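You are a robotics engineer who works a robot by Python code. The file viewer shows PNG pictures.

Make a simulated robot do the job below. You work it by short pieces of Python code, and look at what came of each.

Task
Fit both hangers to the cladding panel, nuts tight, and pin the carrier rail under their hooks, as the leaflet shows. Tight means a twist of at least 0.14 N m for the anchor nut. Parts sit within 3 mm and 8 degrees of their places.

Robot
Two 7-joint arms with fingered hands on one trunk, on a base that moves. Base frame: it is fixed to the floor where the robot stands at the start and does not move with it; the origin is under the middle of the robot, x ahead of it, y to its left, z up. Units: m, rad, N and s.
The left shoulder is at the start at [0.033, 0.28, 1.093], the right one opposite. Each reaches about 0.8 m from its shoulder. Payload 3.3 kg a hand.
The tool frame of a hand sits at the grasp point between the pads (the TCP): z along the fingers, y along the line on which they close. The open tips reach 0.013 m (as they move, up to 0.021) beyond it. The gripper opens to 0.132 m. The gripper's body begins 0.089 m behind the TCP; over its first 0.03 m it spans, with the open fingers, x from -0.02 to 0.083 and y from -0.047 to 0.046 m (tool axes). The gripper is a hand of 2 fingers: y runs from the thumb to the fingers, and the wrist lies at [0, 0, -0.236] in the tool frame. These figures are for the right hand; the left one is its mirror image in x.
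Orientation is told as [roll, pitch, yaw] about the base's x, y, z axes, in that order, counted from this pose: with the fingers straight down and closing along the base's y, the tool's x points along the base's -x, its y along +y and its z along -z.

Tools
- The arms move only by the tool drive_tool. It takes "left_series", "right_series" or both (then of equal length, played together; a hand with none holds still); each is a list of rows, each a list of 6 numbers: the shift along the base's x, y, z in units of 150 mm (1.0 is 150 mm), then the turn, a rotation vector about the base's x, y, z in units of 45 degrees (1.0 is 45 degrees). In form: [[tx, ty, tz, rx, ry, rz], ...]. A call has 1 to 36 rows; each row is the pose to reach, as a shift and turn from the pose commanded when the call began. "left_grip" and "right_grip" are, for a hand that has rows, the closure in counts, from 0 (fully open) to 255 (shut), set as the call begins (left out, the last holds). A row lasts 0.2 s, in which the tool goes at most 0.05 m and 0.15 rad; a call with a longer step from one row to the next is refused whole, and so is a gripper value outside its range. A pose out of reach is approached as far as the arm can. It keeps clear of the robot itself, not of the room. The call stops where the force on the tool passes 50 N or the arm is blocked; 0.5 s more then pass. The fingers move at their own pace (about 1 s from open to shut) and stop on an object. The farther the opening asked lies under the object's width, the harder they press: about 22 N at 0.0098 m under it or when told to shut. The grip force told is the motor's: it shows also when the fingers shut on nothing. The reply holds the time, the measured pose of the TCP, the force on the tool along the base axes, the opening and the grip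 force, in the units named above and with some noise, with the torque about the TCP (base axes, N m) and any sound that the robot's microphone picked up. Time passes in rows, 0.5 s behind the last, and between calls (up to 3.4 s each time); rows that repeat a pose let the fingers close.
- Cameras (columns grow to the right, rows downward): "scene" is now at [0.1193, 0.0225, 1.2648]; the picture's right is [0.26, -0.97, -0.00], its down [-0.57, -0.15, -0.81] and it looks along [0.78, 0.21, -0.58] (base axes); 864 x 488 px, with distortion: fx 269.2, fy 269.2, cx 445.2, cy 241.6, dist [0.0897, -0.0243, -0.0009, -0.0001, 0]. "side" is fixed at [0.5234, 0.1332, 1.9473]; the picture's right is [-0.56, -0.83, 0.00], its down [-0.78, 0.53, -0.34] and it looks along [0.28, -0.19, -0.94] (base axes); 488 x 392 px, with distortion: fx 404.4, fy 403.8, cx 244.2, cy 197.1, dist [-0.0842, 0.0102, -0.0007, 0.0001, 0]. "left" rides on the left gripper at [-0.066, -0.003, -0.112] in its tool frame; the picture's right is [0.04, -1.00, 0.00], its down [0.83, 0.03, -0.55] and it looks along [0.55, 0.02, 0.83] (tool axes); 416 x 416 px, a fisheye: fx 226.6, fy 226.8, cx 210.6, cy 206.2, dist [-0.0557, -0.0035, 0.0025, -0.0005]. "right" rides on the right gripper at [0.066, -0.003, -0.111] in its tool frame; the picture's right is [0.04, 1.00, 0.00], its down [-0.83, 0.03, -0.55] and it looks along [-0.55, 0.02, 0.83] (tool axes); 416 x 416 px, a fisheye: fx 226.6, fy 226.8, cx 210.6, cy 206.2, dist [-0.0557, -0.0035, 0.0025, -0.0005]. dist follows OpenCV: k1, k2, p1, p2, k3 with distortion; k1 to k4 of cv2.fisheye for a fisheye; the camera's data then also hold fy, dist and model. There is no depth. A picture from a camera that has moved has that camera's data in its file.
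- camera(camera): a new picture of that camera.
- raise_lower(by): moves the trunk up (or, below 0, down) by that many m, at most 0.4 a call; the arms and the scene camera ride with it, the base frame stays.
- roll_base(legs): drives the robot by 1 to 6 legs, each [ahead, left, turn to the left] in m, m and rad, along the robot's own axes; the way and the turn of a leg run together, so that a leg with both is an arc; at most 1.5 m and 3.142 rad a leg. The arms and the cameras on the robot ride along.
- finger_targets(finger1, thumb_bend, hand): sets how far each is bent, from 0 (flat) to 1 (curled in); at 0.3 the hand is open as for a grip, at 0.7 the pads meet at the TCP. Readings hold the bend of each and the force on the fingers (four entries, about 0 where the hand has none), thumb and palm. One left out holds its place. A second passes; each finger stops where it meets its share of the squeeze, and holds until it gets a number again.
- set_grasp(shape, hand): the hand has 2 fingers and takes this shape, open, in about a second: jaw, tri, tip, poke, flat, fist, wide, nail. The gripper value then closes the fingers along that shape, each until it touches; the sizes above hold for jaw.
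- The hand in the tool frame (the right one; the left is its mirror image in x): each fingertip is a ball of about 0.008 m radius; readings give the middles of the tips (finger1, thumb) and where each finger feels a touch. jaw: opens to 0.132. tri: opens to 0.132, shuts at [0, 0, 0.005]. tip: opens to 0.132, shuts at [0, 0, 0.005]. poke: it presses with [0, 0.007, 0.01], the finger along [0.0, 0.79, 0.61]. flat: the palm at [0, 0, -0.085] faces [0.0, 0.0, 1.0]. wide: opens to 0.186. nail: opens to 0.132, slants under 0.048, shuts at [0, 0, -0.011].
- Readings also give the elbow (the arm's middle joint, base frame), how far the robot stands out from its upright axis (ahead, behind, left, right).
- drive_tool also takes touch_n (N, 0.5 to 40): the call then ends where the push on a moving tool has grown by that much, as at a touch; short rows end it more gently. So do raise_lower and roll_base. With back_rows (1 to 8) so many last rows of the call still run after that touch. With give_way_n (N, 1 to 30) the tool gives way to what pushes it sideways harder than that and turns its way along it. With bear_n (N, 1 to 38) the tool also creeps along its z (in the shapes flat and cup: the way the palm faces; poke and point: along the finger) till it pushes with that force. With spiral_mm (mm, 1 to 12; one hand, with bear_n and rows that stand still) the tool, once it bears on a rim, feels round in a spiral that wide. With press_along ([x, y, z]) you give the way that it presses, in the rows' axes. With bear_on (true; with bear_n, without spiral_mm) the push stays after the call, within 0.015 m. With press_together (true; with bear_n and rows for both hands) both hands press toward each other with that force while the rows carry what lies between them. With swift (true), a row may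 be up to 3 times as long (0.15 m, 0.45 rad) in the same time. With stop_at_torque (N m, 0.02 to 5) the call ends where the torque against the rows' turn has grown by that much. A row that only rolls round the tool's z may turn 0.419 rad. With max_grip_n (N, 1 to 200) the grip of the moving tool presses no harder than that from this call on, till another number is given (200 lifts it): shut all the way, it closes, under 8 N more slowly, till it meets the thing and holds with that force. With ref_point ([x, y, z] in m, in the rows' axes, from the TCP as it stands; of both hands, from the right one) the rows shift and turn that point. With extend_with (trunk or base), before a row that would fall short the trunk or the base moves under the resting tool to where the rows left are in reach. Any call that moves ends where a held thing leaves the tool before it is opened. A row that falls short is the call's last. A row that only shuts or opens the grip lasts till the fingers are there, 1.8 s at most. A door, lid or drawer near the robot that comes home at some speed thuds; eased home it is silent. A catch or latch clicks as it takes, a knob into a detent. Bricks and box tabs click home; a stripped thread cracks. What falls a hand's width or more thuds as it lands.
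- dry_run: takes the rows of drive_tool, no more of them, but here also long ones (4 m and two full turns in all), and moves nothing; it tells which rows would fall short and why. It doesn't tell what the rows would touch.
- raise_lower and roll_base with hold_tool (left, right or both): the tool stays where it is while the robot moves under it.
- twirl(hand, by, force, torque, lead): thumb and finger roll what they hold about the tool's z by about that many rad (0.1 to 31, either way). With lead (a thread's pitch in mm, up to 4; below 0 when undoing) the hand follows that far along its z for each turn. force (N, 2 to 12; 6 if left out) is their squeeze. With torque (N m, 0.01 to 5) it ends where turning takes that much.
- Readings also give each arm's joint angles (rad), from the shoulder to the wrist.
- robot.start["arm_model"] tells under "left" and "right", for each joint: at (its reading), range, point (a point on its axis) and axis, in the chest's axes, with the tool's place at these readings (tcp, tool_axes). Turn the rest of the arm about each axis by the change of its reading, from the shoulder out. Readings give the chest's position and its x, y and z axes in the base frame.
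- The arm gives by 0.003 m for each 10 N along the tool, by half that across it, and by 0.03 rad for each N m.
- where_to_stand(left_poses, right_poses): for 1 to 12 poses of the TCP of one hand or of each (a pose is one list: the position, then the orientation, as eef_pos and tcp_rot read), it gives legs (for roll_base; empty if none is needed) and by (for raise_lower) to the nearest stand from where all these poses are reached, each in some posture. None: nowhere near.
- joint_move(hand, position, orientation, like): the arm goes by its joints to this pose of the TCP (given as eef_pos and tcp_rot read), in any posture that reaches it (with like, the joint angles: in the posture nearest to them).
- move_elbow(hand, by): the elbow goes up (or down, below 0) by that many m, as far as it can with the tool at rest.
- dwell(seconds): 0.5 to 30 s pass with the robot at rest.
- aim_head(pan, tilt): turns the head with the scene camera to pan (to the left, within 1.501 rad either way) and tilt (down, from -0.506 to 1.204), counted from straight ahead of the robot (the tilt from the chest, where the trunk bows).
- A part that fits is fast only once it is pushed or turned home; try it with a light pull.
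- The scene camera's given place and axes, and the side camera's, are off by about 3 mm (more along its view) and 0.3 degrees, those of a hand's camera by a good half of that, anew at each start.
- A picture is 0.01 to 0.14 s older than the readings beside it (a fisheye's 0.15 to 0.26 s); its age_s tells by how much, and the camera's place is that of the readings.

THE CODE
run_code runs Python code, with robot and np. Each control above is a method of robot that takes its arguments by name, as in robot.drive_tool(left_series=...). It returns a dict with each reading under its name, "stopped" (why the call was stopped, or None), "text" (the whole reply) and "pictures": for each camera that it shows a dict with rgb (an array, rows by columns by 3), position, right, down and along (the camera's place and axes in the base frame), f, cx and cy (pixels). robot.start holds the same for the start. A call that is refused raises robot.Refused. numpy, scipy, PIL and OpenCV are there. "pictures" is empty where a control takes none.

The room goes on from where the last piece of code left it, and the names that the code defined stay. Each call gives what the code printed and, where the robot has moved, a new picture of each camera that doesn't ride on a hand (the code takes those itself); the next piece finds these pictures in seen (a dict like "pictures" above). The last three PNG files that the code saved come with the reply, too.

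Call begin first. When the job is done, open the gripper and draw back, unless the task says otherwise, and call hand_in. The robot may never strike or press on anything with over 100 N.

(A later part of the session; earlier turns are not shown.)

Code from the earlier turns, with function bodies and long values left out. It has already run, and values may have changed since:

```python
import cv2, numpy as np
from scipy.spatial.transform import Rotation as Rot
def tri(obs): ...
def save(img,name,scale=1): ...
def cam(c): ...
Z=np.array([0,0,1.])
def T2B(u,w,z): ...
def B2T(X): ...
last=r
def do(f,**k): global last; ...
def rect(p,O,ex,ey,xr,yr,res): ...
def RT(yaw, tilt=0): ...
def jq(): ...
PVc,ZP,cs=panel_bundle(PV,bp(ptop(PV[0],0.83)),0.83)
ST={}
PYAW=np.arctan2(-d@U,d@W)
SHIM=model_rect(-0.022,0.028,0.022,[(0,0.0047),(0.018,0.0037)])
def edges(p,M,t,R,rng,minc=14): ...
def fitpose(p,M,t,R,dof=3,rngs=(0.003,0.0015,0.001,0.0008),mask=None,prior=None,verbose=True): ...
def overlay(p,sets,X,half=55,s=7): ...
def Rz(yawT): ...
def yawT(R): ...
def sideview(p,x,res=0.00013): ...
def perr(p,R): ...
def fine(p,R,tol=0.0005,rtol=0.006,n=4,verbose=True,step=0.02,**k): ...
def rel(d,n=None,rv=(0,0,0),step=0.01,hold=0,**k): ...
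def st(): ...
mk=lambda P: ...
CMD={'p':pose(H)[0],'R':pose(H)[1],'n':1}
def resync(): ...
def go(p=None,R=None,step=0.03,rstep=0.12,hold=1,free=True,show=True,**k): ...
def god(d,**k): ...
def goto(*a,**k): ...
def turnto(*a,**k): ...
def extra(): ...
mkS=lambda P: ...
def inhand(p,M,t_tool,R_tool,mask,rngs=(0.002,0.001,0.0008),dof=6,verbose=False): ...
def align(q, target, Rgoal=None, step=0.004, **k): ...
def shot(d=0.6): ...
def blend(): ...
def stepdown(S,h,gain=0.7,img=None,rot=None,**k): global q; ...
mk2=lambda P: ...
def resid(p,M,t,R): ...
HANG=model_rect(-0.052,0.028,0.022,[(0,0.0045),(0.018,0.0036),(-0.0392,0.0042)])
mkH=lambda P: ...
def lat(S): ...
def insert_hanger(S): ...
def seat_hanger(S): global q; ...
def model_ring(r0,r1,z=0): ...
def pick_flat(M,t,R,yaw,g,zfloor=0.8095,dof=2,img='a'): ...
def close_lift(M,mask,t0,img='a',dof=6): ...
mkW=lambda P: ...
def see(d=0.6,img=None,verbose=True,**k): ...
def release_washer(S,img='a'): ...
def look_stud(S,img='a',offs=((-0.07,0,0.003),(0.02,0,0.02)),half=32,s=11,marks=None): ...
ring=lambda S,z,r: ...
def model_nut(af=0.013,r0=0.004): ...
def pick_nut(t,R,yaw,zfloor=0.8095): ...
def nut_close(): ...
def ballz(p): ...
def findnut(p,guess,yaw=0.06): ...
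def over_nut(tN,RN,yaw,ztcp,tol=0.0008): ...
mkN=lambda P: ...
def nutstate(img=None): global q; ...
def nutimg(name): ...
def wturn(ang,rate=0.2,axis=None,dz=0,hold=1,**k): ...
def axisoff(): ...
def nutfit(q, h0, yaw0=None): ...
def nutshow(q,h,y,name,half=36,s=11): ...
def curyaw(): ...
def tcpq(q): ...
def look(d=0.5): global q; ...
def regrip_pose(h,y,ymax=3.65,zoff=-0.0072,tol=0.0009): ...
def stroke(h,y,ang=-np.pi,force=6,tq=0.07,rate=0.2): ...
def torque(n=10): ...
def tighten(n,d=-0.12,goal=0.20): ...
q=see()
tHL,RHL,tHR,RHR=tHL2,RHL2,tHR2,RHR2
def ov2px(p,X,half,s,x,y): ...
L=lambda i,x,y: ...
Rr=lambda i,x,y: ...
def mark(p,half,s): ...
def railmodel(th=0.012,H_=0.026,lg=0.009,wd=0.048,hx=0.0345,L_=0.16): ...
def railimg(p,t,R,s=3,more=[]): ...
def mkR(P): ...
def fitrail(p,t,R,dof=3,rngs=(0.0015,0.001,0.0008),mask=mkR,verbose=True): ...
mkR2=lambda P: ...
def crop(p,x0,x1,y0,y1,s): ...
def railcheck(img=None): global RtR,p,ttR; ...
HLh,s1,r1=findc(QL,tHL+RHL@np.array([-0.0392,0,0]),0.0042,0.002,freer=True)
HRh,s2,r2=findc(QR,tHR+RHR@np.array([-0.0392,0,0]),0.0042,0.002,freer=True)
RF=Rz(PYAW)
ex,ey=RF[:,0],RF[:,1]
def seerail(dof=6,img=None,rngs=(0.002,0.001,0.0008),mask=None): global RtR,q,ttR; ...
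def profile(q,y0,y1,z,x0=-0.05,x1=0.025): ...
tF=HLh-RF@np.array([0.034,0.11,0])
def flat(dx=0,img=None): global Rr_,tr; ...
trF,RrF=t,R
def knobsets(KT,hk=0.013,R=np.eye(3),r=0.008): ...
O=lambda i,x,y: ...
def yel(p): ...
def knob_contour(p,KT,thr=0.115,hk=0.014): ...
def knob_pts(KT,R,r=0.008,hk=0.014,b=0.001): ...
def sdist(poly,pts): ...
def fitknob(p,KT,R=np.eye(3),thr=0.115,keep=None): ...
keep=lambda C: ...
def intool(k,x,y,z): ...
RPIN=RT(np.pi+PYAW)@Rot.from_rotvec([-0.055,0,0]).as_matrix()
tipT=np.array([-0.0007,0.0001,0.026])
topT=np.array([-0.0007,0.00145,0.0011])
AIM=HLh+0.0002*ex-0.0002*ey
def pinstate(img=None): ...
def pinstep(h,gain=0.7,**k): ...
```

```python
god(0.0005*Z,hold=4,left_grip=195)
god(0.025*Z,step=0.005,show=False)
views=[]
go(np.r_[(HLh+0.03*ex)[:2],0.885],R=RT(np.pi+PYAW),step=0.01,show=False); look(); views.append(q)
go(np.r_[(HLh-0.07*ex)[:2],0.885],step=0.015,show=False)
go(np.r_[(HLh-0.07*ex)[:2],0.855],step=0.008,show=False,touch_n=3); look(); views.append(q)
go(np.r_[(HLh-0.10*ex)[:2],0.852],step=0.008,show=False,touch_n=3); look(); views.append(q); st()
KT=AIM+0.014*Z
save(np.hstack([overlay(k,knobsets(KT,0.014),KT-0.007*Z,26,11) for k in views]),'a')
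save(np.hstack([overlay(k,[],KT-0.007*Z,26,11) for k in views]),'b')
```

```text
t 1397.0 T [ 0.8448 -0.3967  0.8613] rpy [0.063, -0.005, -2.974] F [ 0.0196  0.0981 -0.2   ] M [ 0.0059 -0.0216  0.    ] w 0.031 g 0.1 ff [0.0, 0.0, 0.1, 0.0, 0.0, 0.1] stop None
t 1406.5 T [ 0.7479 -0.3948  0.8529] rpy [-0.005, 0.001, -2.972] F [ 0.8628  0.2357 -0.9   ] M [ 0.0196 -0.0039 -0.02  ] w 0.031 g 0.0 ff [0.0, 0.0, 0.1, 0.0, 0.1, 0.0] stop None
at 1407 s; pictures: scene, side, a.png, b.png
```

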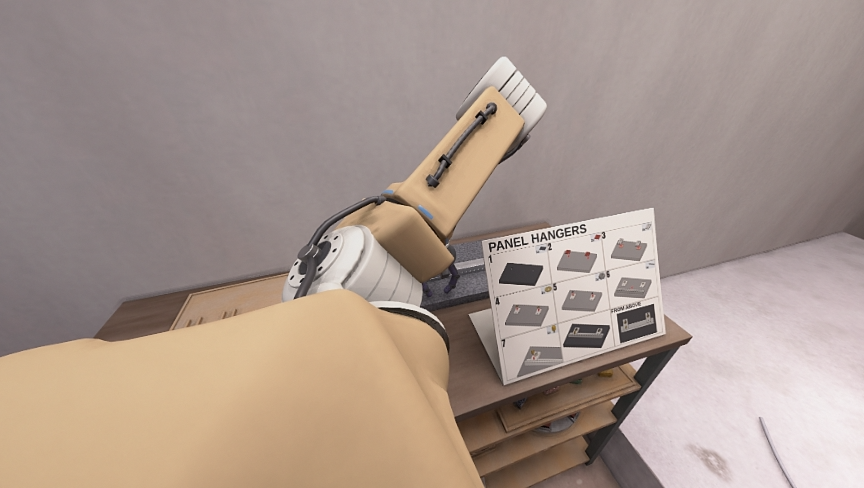

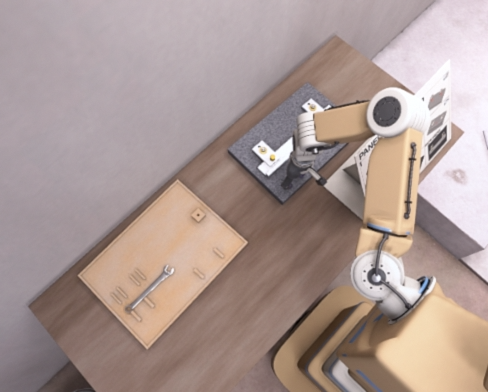

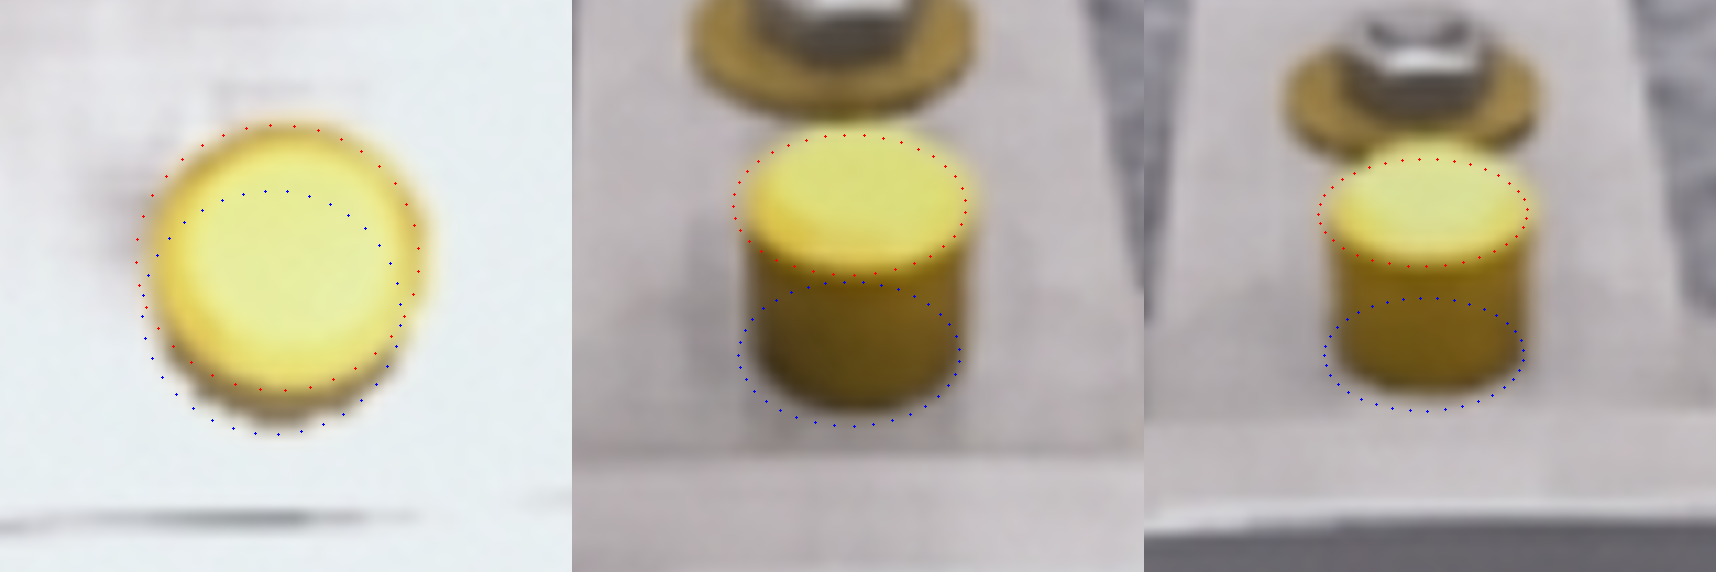

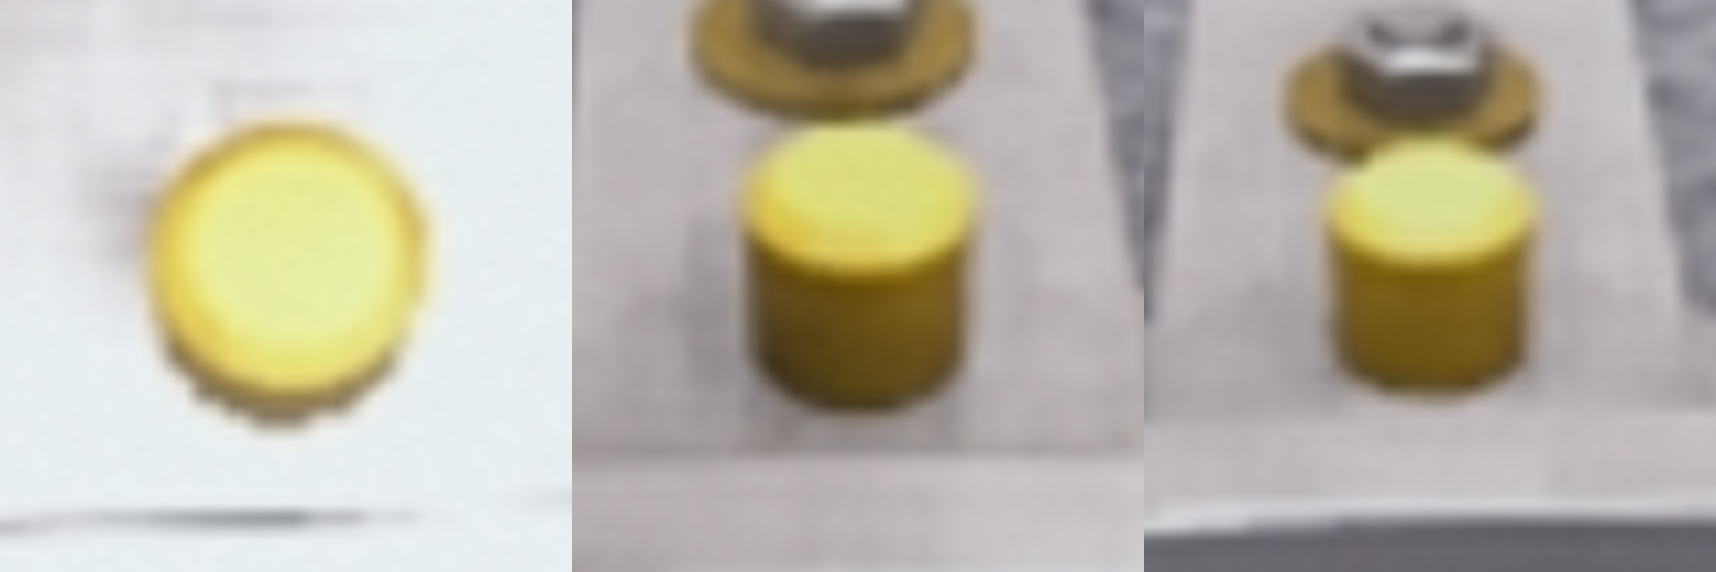

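```python
Xc=KT-0.007*Z
X,e=tri([ov2px(views[i],Xc,26,11,x,y) for i,(x,y) in enumerate([(288,255),(286,198),(286,204)])]); print('knob top',RF.T@(X-HLh)*1e3,e); KTb=X
go(np.r_[CMD['p'][:2],0.888],step=0.01,show=False)
go(np.r_[KTb[:2],0.885],step=0.015,show=False,left_grip=255,max_grip_n=200,hold=5); print(last['left_fingertips'])
for i in range(4):
    look(); P,Rt=q['tcp']; tips=np.mean(last['left_fingertips'],0); tips[2]=0
    e=KTb+0.017*Z-(P+Rt@tips); print(np.round(RF.T@e*1e3,1))
    if np.abs(e).max()<0.0007: break
    god(e*0.85,step=0.004,show=False,touch_n=3)
r=god(-0.008*Z,step=0.001,touch_n=2); look(); print('tcp over hook',RF.T@(q['tcp'][0]-HLh)*1e3,last['left_mean force'],last['left_touch'])
save(overlay(q,[],KTb,45,9),'a')
```

```text
knob top [ 0.0466 -0.7882 14.6077] [array([-0., -0.]), array([0. , 0.1]), array([-0. , -0.1])]
[[-0.0005, 0.0058, 0.0047], [0.0006, -0.0038, 0.0039]]
[-0.4  0.2 -7.8]
[-0.5 -0.3 -1.2]
[-0.6  0.4 -0.4]
t 1414.8 T [ 0.844  -0.3963  0.876 ] rpy [-0.005, 0.001, -2.972] F [ 0.3136  0.5492 -0.2   ] M [-0.0255 -0.0255 -0.03  ] w 0.0001 g 21.8 ff [0.0, 0.0, 0.1, 0.0, 0.1, 0.0] stop stopped in row 5 (left hand): the force on the tool changed by as much as was asked; the commanded pose now lies on the row's line, as far along as the tool got
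Traceback (most recent call last):
  File "code150", line 10, in <module>
    r=god(-0.008*Z,step=0.001,touch_n=2); look(); print('tcp over hook',RF.T@(q['tcp'][0]-HLh)*1e3,last['left_mean force'],last['left_touch'])
                                                                                                                           ~~~~^^^^^^^^^^^^^^
KeyError: 'left_touch'
at 1415 s; pictures: scene, side
```

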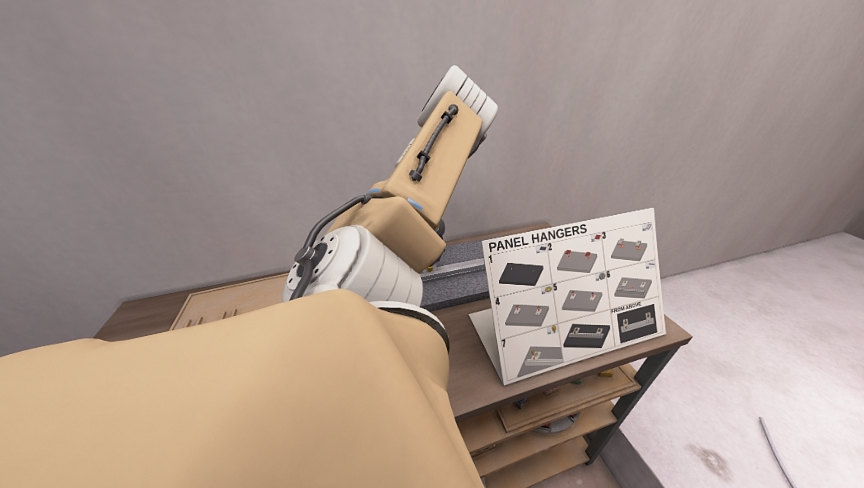

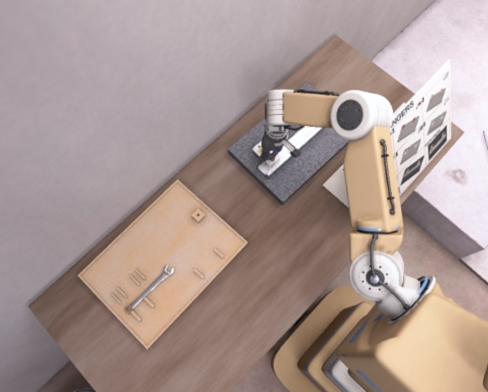

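```python
def rep(): look(); print('tcp over hook',np.round(RF.T@(q['tcp'][0]-HLh)*1e3,1),'F',last['left_mean force'],last['left_finger forces'],last.get('left_touch'),last['left_fingertips'])
rep()
for f in (2,5,10):
    r=god(0*Z,hold=7,bear_n=f); print([l for l in r['text'].split('\n') if 'sound' in l.lower() or 'click' in l.lower()]); rep()
save(overlay(q,[],KTb,45,9),'a')
god(0.012*Z,step=0.003)
```

```text
tcp over hook [-0.1  0.6 29.8] F [-0.08, -0.12, 0.16] [0.0, 0.0, 0.0, 0.0, 0.1, 0.1] None [[-0.0005, 0.0058, 0.0047], [0.0006, -0.0038, 0.0039]]
t 1417.7 T [ 0.8434 -0.3964  0.8756] rpy [-0.005, 0.001, -2.972] F [-0.8828  0.6861  3.2   ] M [-0.0078  0.0118  0.    ] w 0.0001 g 22.0 ff [0.0, 0.1, 0.1, 0.0, 0.1, 0.0] stop None
[]
tcp over hook [-0.3  0.6 29.4] F [-0.59, 0.84, 2.6] [0.0, 0.0, 0.0, 0.0, 0.0, 0.1] None [[-0.0005, 0.0058, 0.0047], [0.0006, -0.0038, 0.0039]]
t 1419.9 T [ 0.8447 -0.3967  0.8755] rpy [-0.004, 0.001, -2.972] F [-0.2549 -0.2551  5.7   ] M [-0.0392  0.0078 -0.02  ] w 0.0001 g 22.1 ff [0.0, 0.0, 0.0, 0.0, 0.0, 0.1] stop None
[]
tcp over hook [-0.1  0.6 29.2] F [-0.19, -0.02, 4.85] [0.1, 0.0, 0.0, 0.0, 0.0, 0.0] None [[-0.0005, 0.0058, 0.0047], [0.0006, -0.0038, 0.0039]]
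t 1422.5 T [ 0.8447 -0.3971  0.875 ] rpy [-0.002, 0.001, -2.974] F [-0.314   0.4706  8.5   ] M [-0.051 -0.    -0.03 ] w 0.0001 g 6.3 ff [0.1, 0.0, 0.1, 0.0, 0.0, 0.1] stop None
[]
tcp over hook [-0.   0.1 28.8] F [-0.58, -0.15, 10.17] [0.1, 0.1, 0.1, 0.1, 0.0, 0.0] None [[-0.0001, 0.0047, 0.0043], [-0.0004, -0.006, 0.0054]]
t 1424.7 T [ 0.844  -0.3975  0.8837] rpy [-0.005, 0.003, -2.971] F [0.1372 0.1766 0.1   ] M [ 0.002   0.0098 -0.01  ] w 0.0001 g 21.7 ff [0.0, 0.0, 0.0, 0.0, 0.0, 0.0] stop None
at 1425 s; pictures: scene, side, a.png
```

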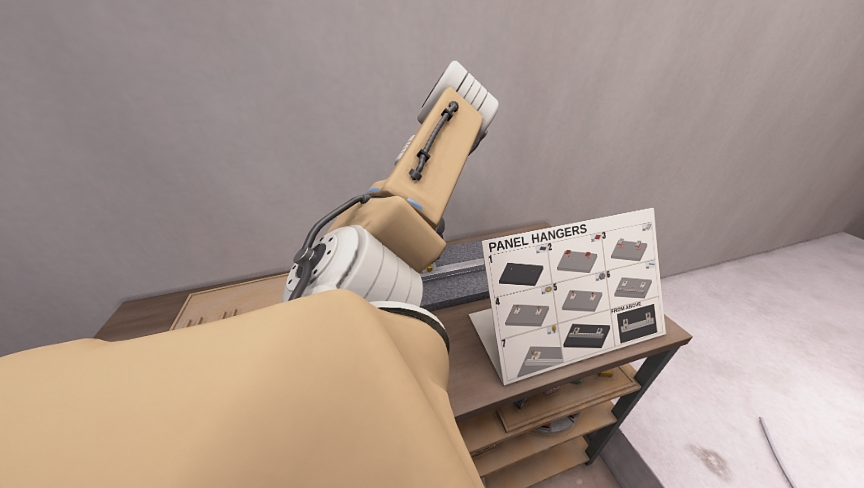

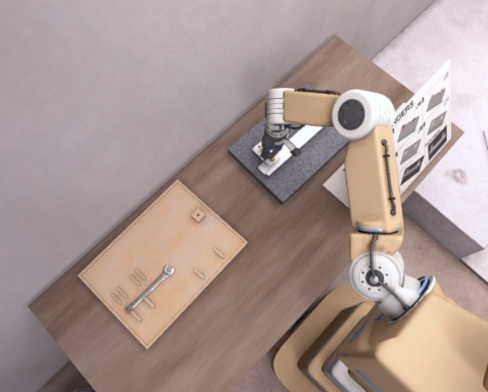

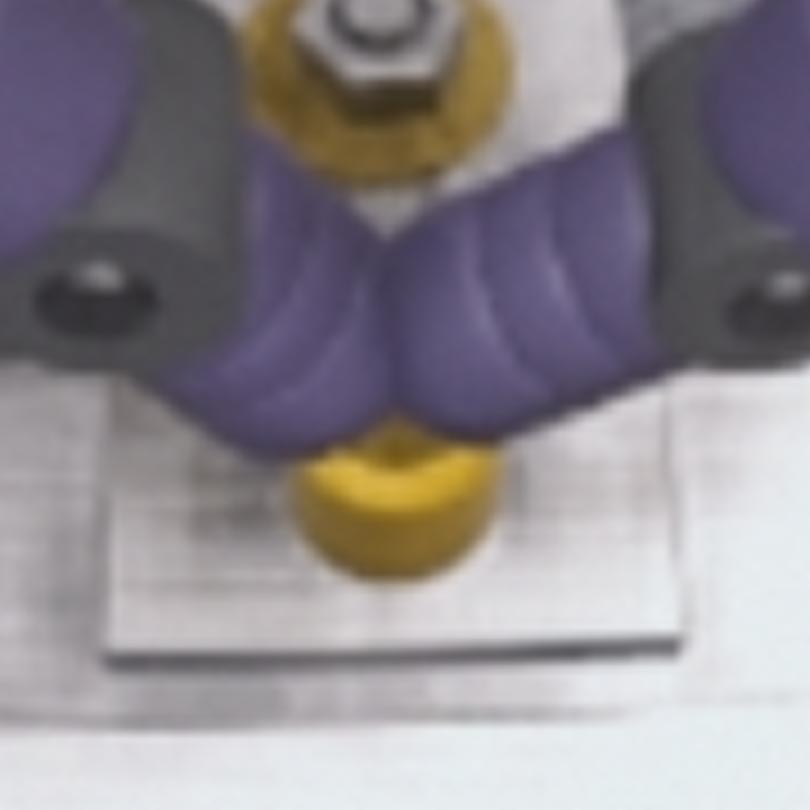

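```python
god(0.012*Z,step=0.006,left_grip=0,hold=4,show=False)
FV=[]
go(np.r_[(HLh-0.035*ex)[:2],0.895],step=0.015,show=False); look(); FV.append(q)
goto(0.165,-0.33,-np.pi/2)
go(np.r_[(HLh-0.11*ey-0.01*ex)[:2],0.92],R=RT(np.pi+PYAW),step=0.015,show=False); look(); FV.append(q)
go(np.r_[(HRh-0.02*ex)[:2],0.895],step=0.015,show=False); look(); FV.append(q); jq()
a,Ra=fitpose(FV[0],HANG,tHL,RHL,3,rngs=(0.001,0.0008),mask=lambda P:(np.abs(P[:,1])>0.012)&(P[:,0]>-0.02)|(P[:,0]>0.025)); print('left hanger - stud',RF.T@(a-ST['sL'])*1e3,np.degrees(yawT(Ra)-PYAW))
b,Rb=fitpose(FV[2],HANG,tHR,RHR,3,rngs=(0.001,0.0008),mask=lambda P:(np.abs(P[:,1])>0.012)&(P[:,0]>-0.02)|(P[:,0]>0.025)); print('right hanger - stud',RF.T@(b-ST['sR'])*1e3,np.degrees(yawT(Rb)-PYAW))
t,R=fitrail(FV[1],trF,RrF,dof=3,mask=lambda P_:(np.abs(P_[:,1])<0.04)|(np.abs(P_[:,1])>0.145),rngs=(0.001,0.0008)); print('rail',np.round(RF.T@(t-tF)*1e3,1),np.degrees(yawT(R)-PYAW))
K,bias,med,C=fitknob(FV[0],KTb,thr=0.15); print('knob',RF.T@(K-HLh)*1e3,bias,med)
save(np.hstack([overlay(FV[0],[],tHL-0.03*ex,85,5),overlay(FV[2],[],tHR-0.03*ex,85,5)]),'a')
save(railimg(FV[1],t,R,3),'b')
```

```text
base T [ 0.165  -0.3259] -1.568 None
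q [2.173, 0.609, 2.154, 1.384, 0.705, 0.609, 2.555] elbowT [ 0.6312 -0.5535  1.3   ] chestz 1.1908
fit n 69 med px 0.23 T [ 0.8838 -0.3988  0.846 ] rpy_T [-0.0126 -0.0003 -0.0326]
left hanger - stud [ -0.0294   0.4876 -10.496 ] 0.023830373216765025
fit n 69 med px 0.22 T [ 0.8764 -0.619   0.8452] rpy_T [-0.017  -0.0057 -0.0449]
right hanger - stud [ -0.1298   0.3328 -11.0957] -0.6806085535483197
fit n 94 med px 0.27 T [ 0.8075 -0.5062  0.831 ] rpy_T [ 0.      0.     -0.0289]
rail [ 0.6 -0.1  0. ] 0.238925608321821
knob [ 0.1866  0.3909 14.6077] -0.3602843161897621 0.16282903393044956
at 1434 s; pictures: scene, side, a.png, b.png
```

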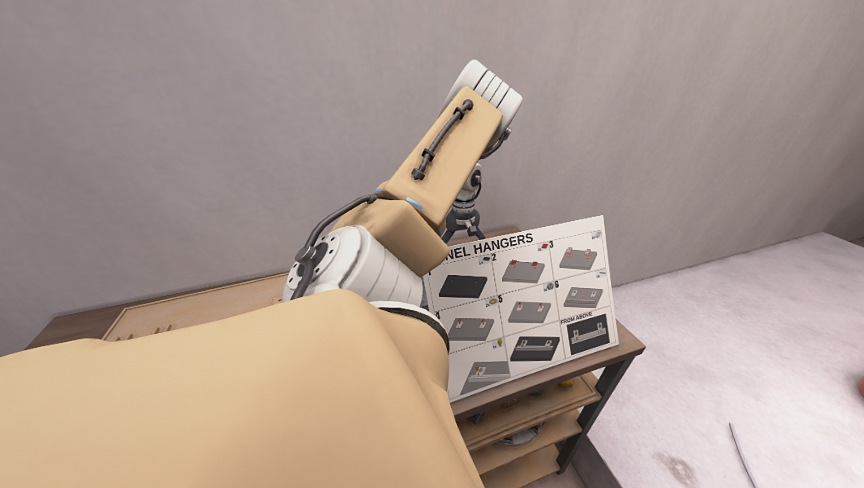

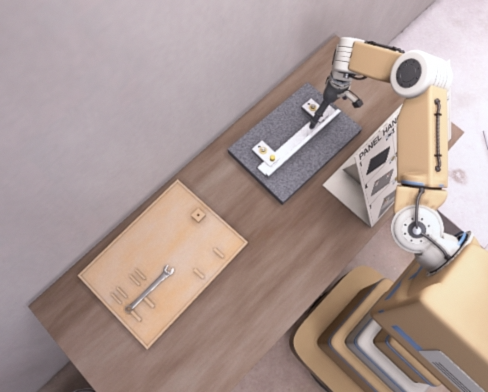

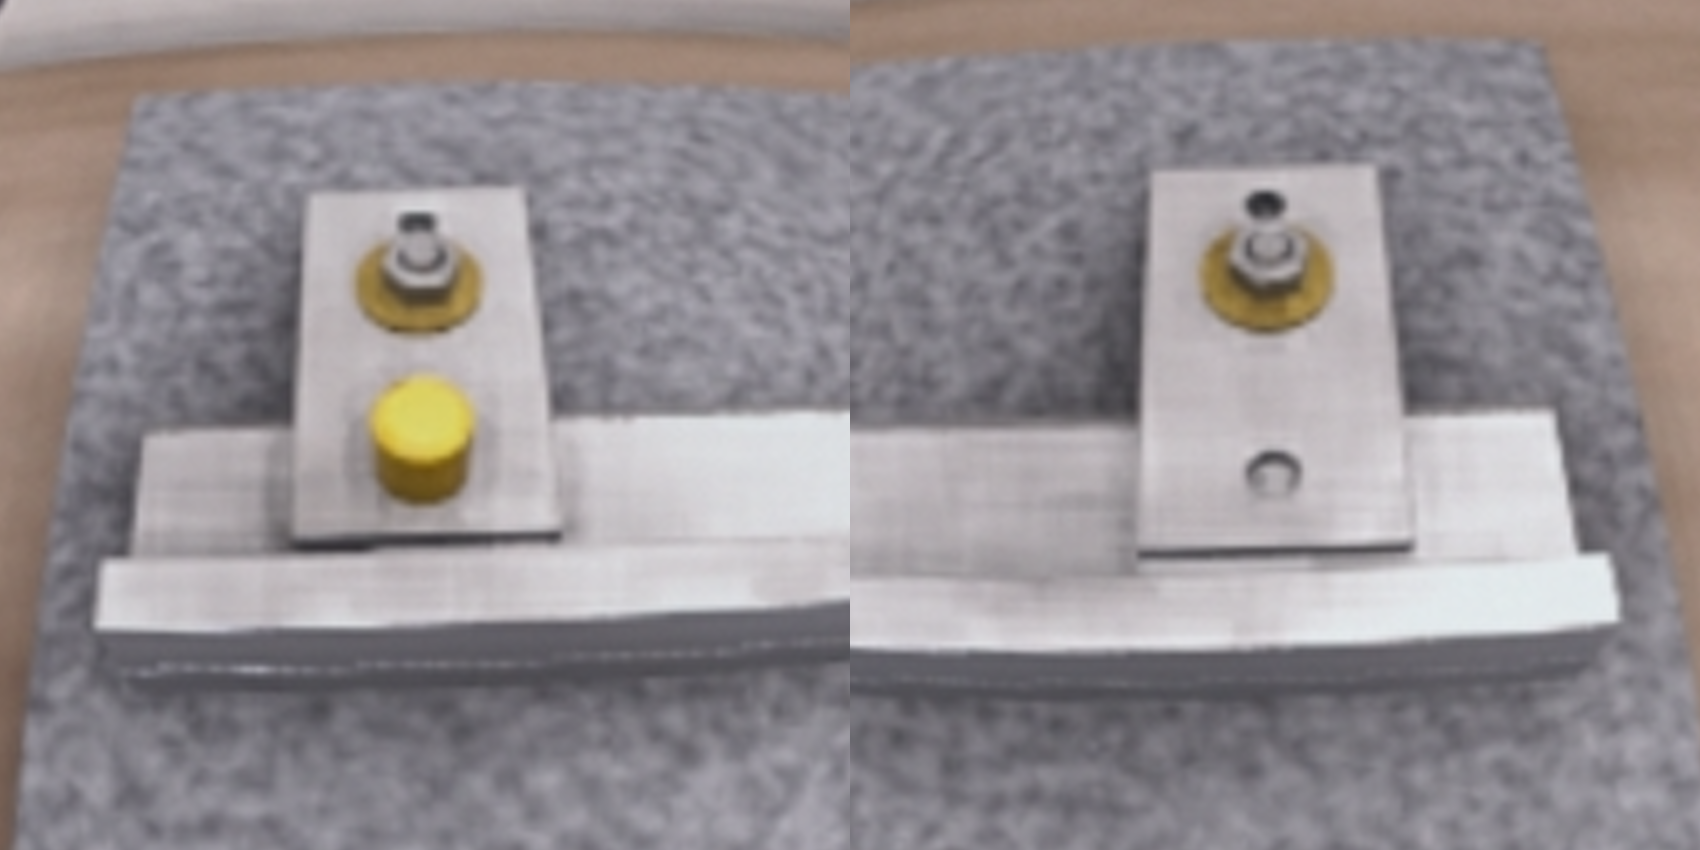

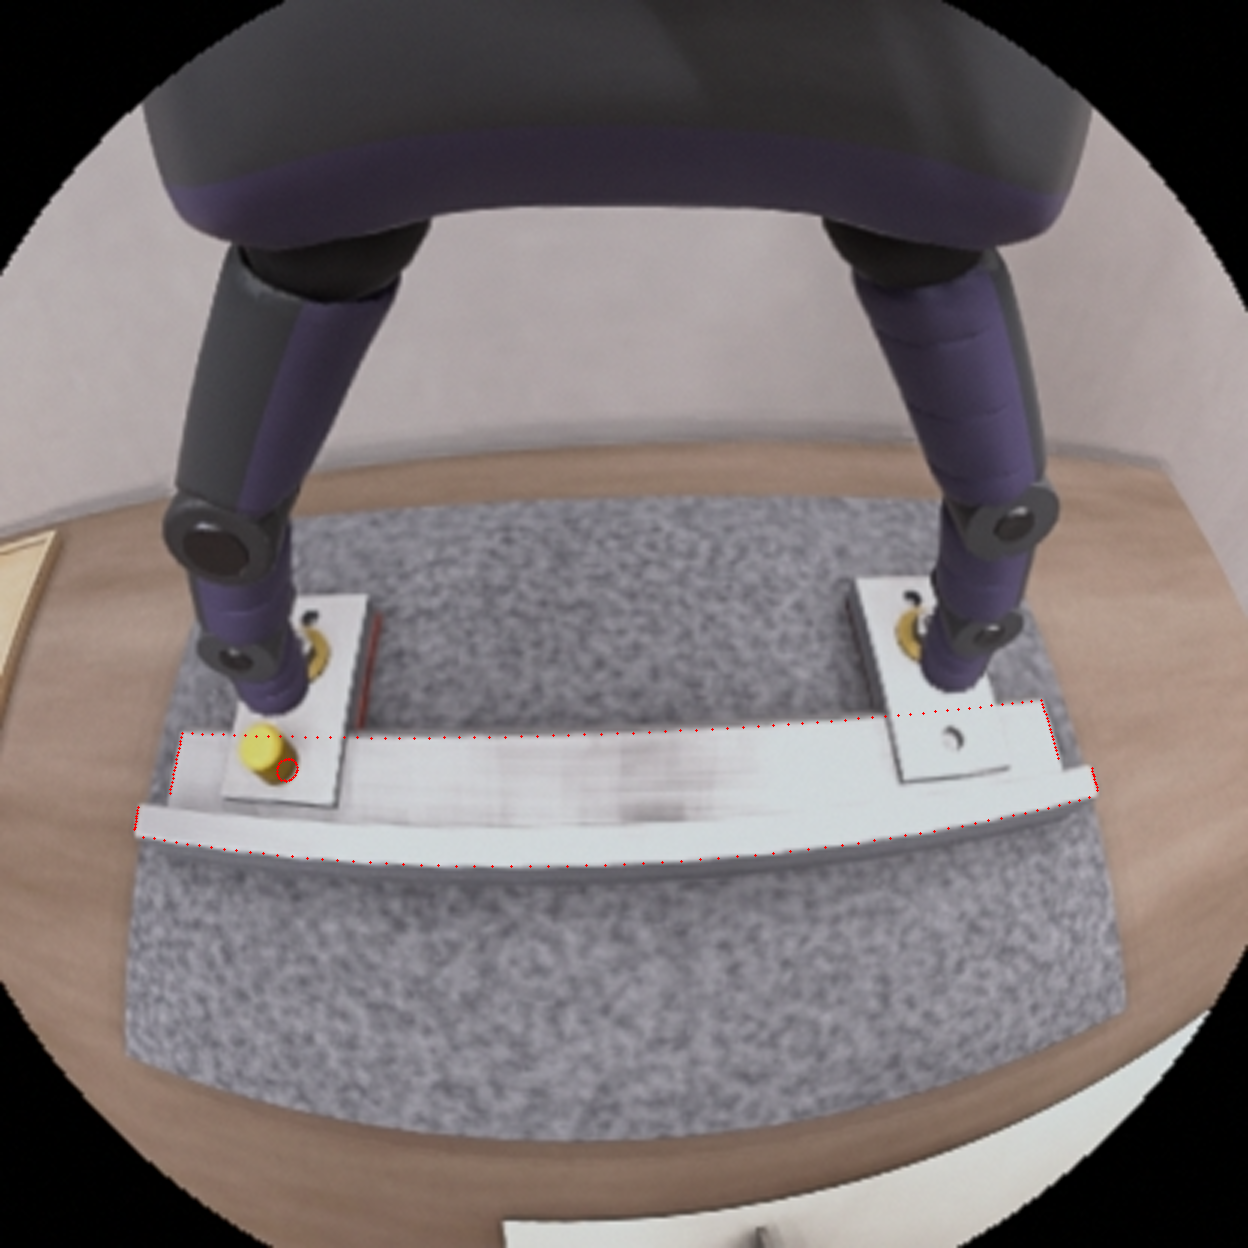

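```python
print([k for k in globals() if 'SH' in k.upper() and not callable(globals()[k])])
try: print(SHIM[0].min(0),SHIM[0].max(0))
except Exception as e: print(e)
ims=[]
for k,Sx in ((FV[1],ST['sL']),(FV[1],ST['sR'])):
    O_=np.r_[Sx[:2],ZP+0.003]
    im=rect(k,O_,-ey,ex,(-0.04,0.04),(-0.04,0.04),0.0001).copy()
    for y in (-0.025,-0.022,0.022,0.025):
        for yy in range(0,800,12): cv2.circle(im,(int(400+y*1e4),yy),1,(0,255,0),-1)
    ims.append(im)
save(np.hstack(ims),'a')
```

```text
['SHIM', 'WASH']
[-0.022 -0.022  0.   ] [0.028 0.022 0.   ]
at 1434 s; pictures: a.png
```

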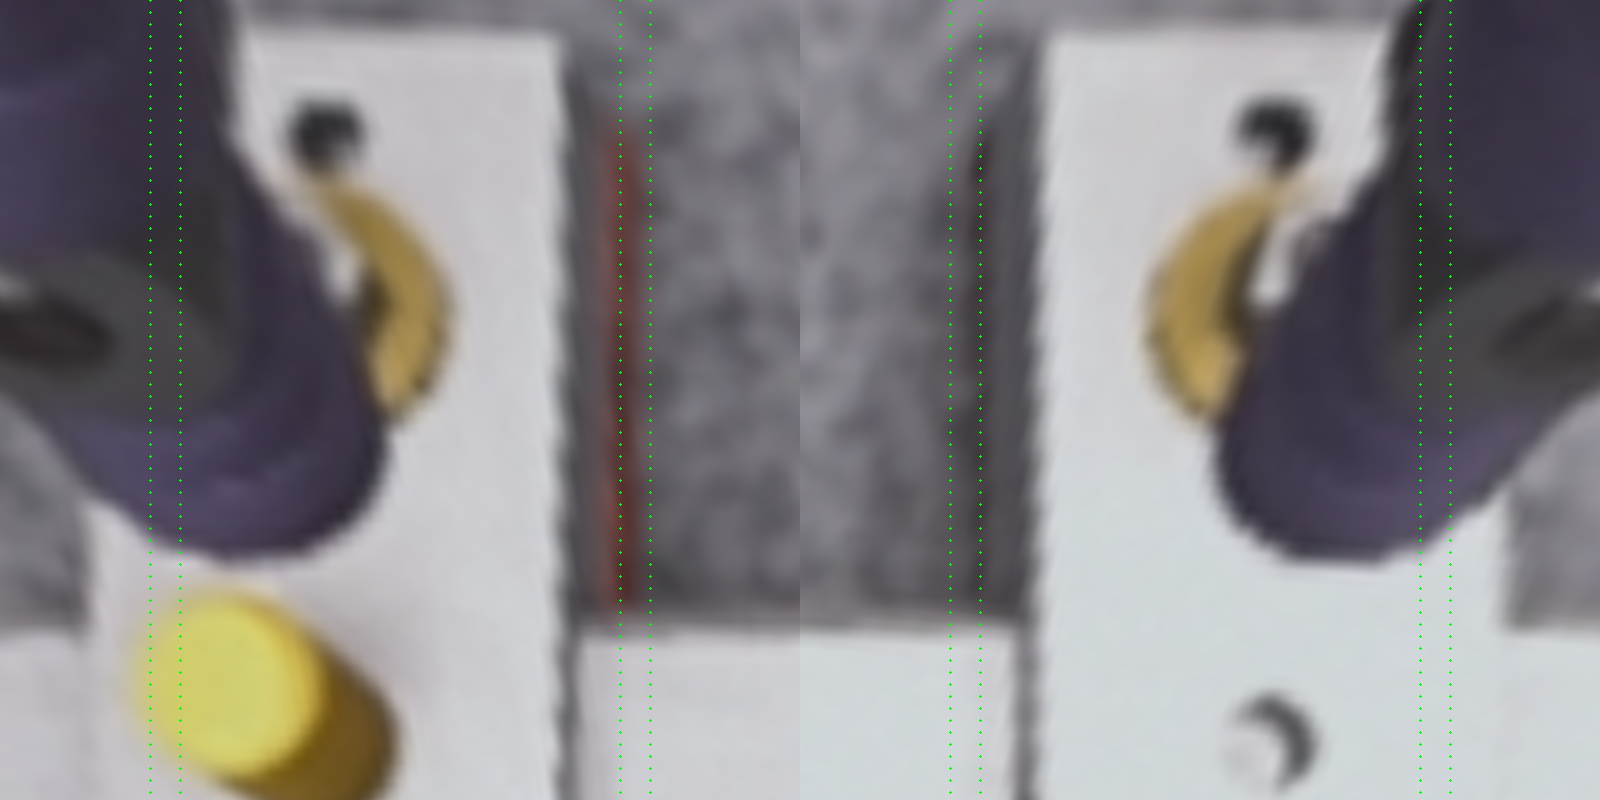

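```python
go(T2B(0.83,-0.52,0.97),step=0.02,show=False)
goto(0.15,0.05,-np.pi/2)
goto(0.06,0.05,-np.pi/2)
go(T2B(0.66,-0.10,1.02),step=0.02); jq()
do('dwell',seconds=3)
ps=cam('side'); pc_=cam('scene')
S0side=robot.start['pictures']['side']['rgb']
save(np.hstack([cv2.resize(x,None,fx=2,fy=2,interpolation=cv2.INTER_CUBIC) for x in (S0side,ps['rgb'])]),'a')
print(last['left_width'],last['right_width'])
```

```text
base T [0.1528 0.0432] -1.574 None
base T [0.0593 0.0492] -1.573 None
t 1441.1 T [ 0.6603 -0.0977  1.0208] rpy [0.002, 0.0, -2.977] F [-0.8626 -0.7456  1.2   ] M [-0.002  -0.0098  0.    ] w 0.1317 g 0.1 ff [0.0, 0.0, 0.0, 0.0, 0.1, 0.1] stop None
q [2.505, 0.321, 1.555, 1.977, 0.881, 0.632, 2.143] elbowT [ 0.4587 -0.1399  1.4013] chestz 1.1901
0.1317 0.1322
at 1444 s; pictures: scene, side, a.png
```

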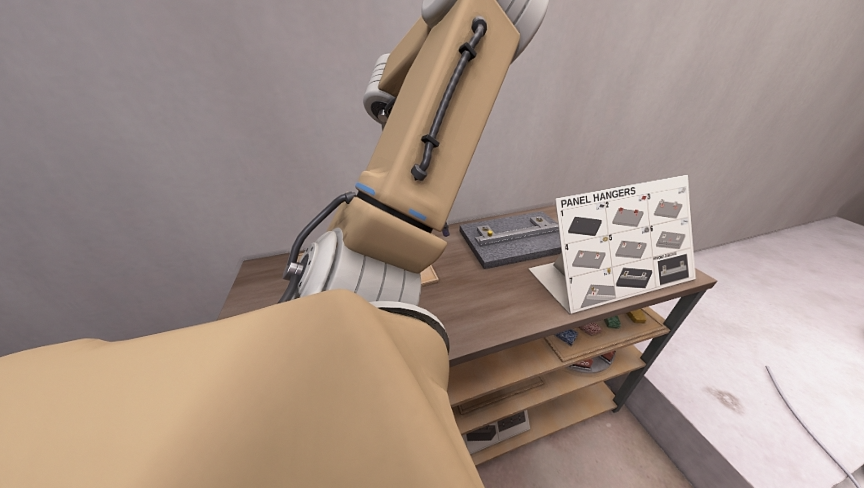

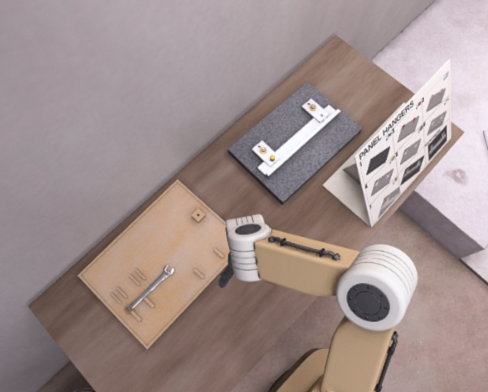

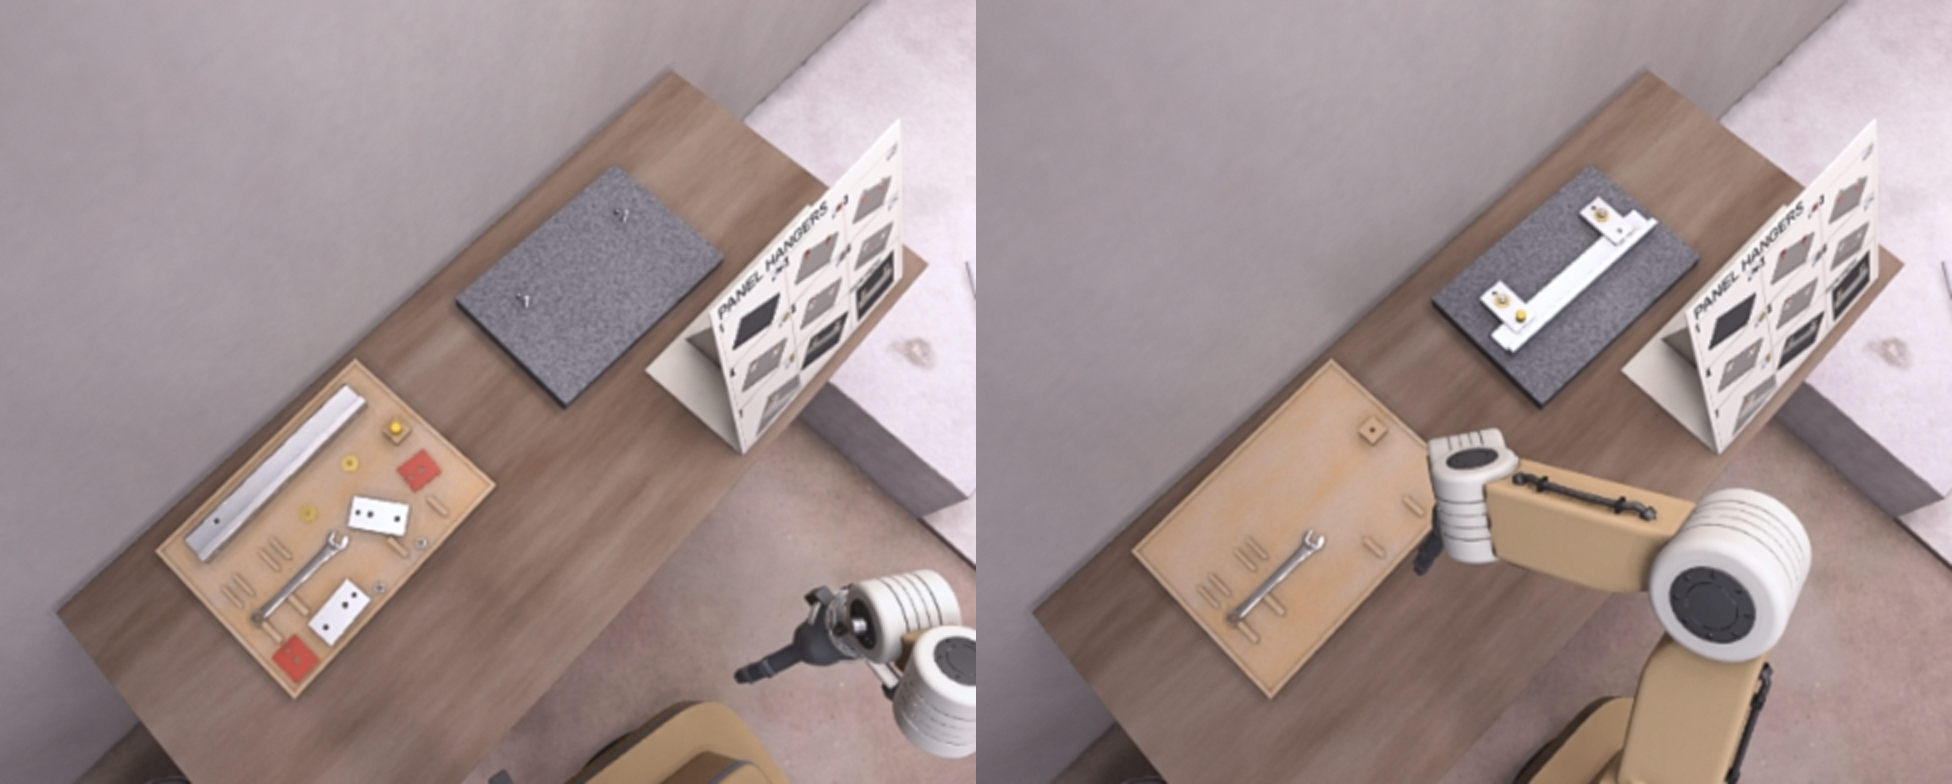

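Request:
hand_in()

```text
Handed in.
```

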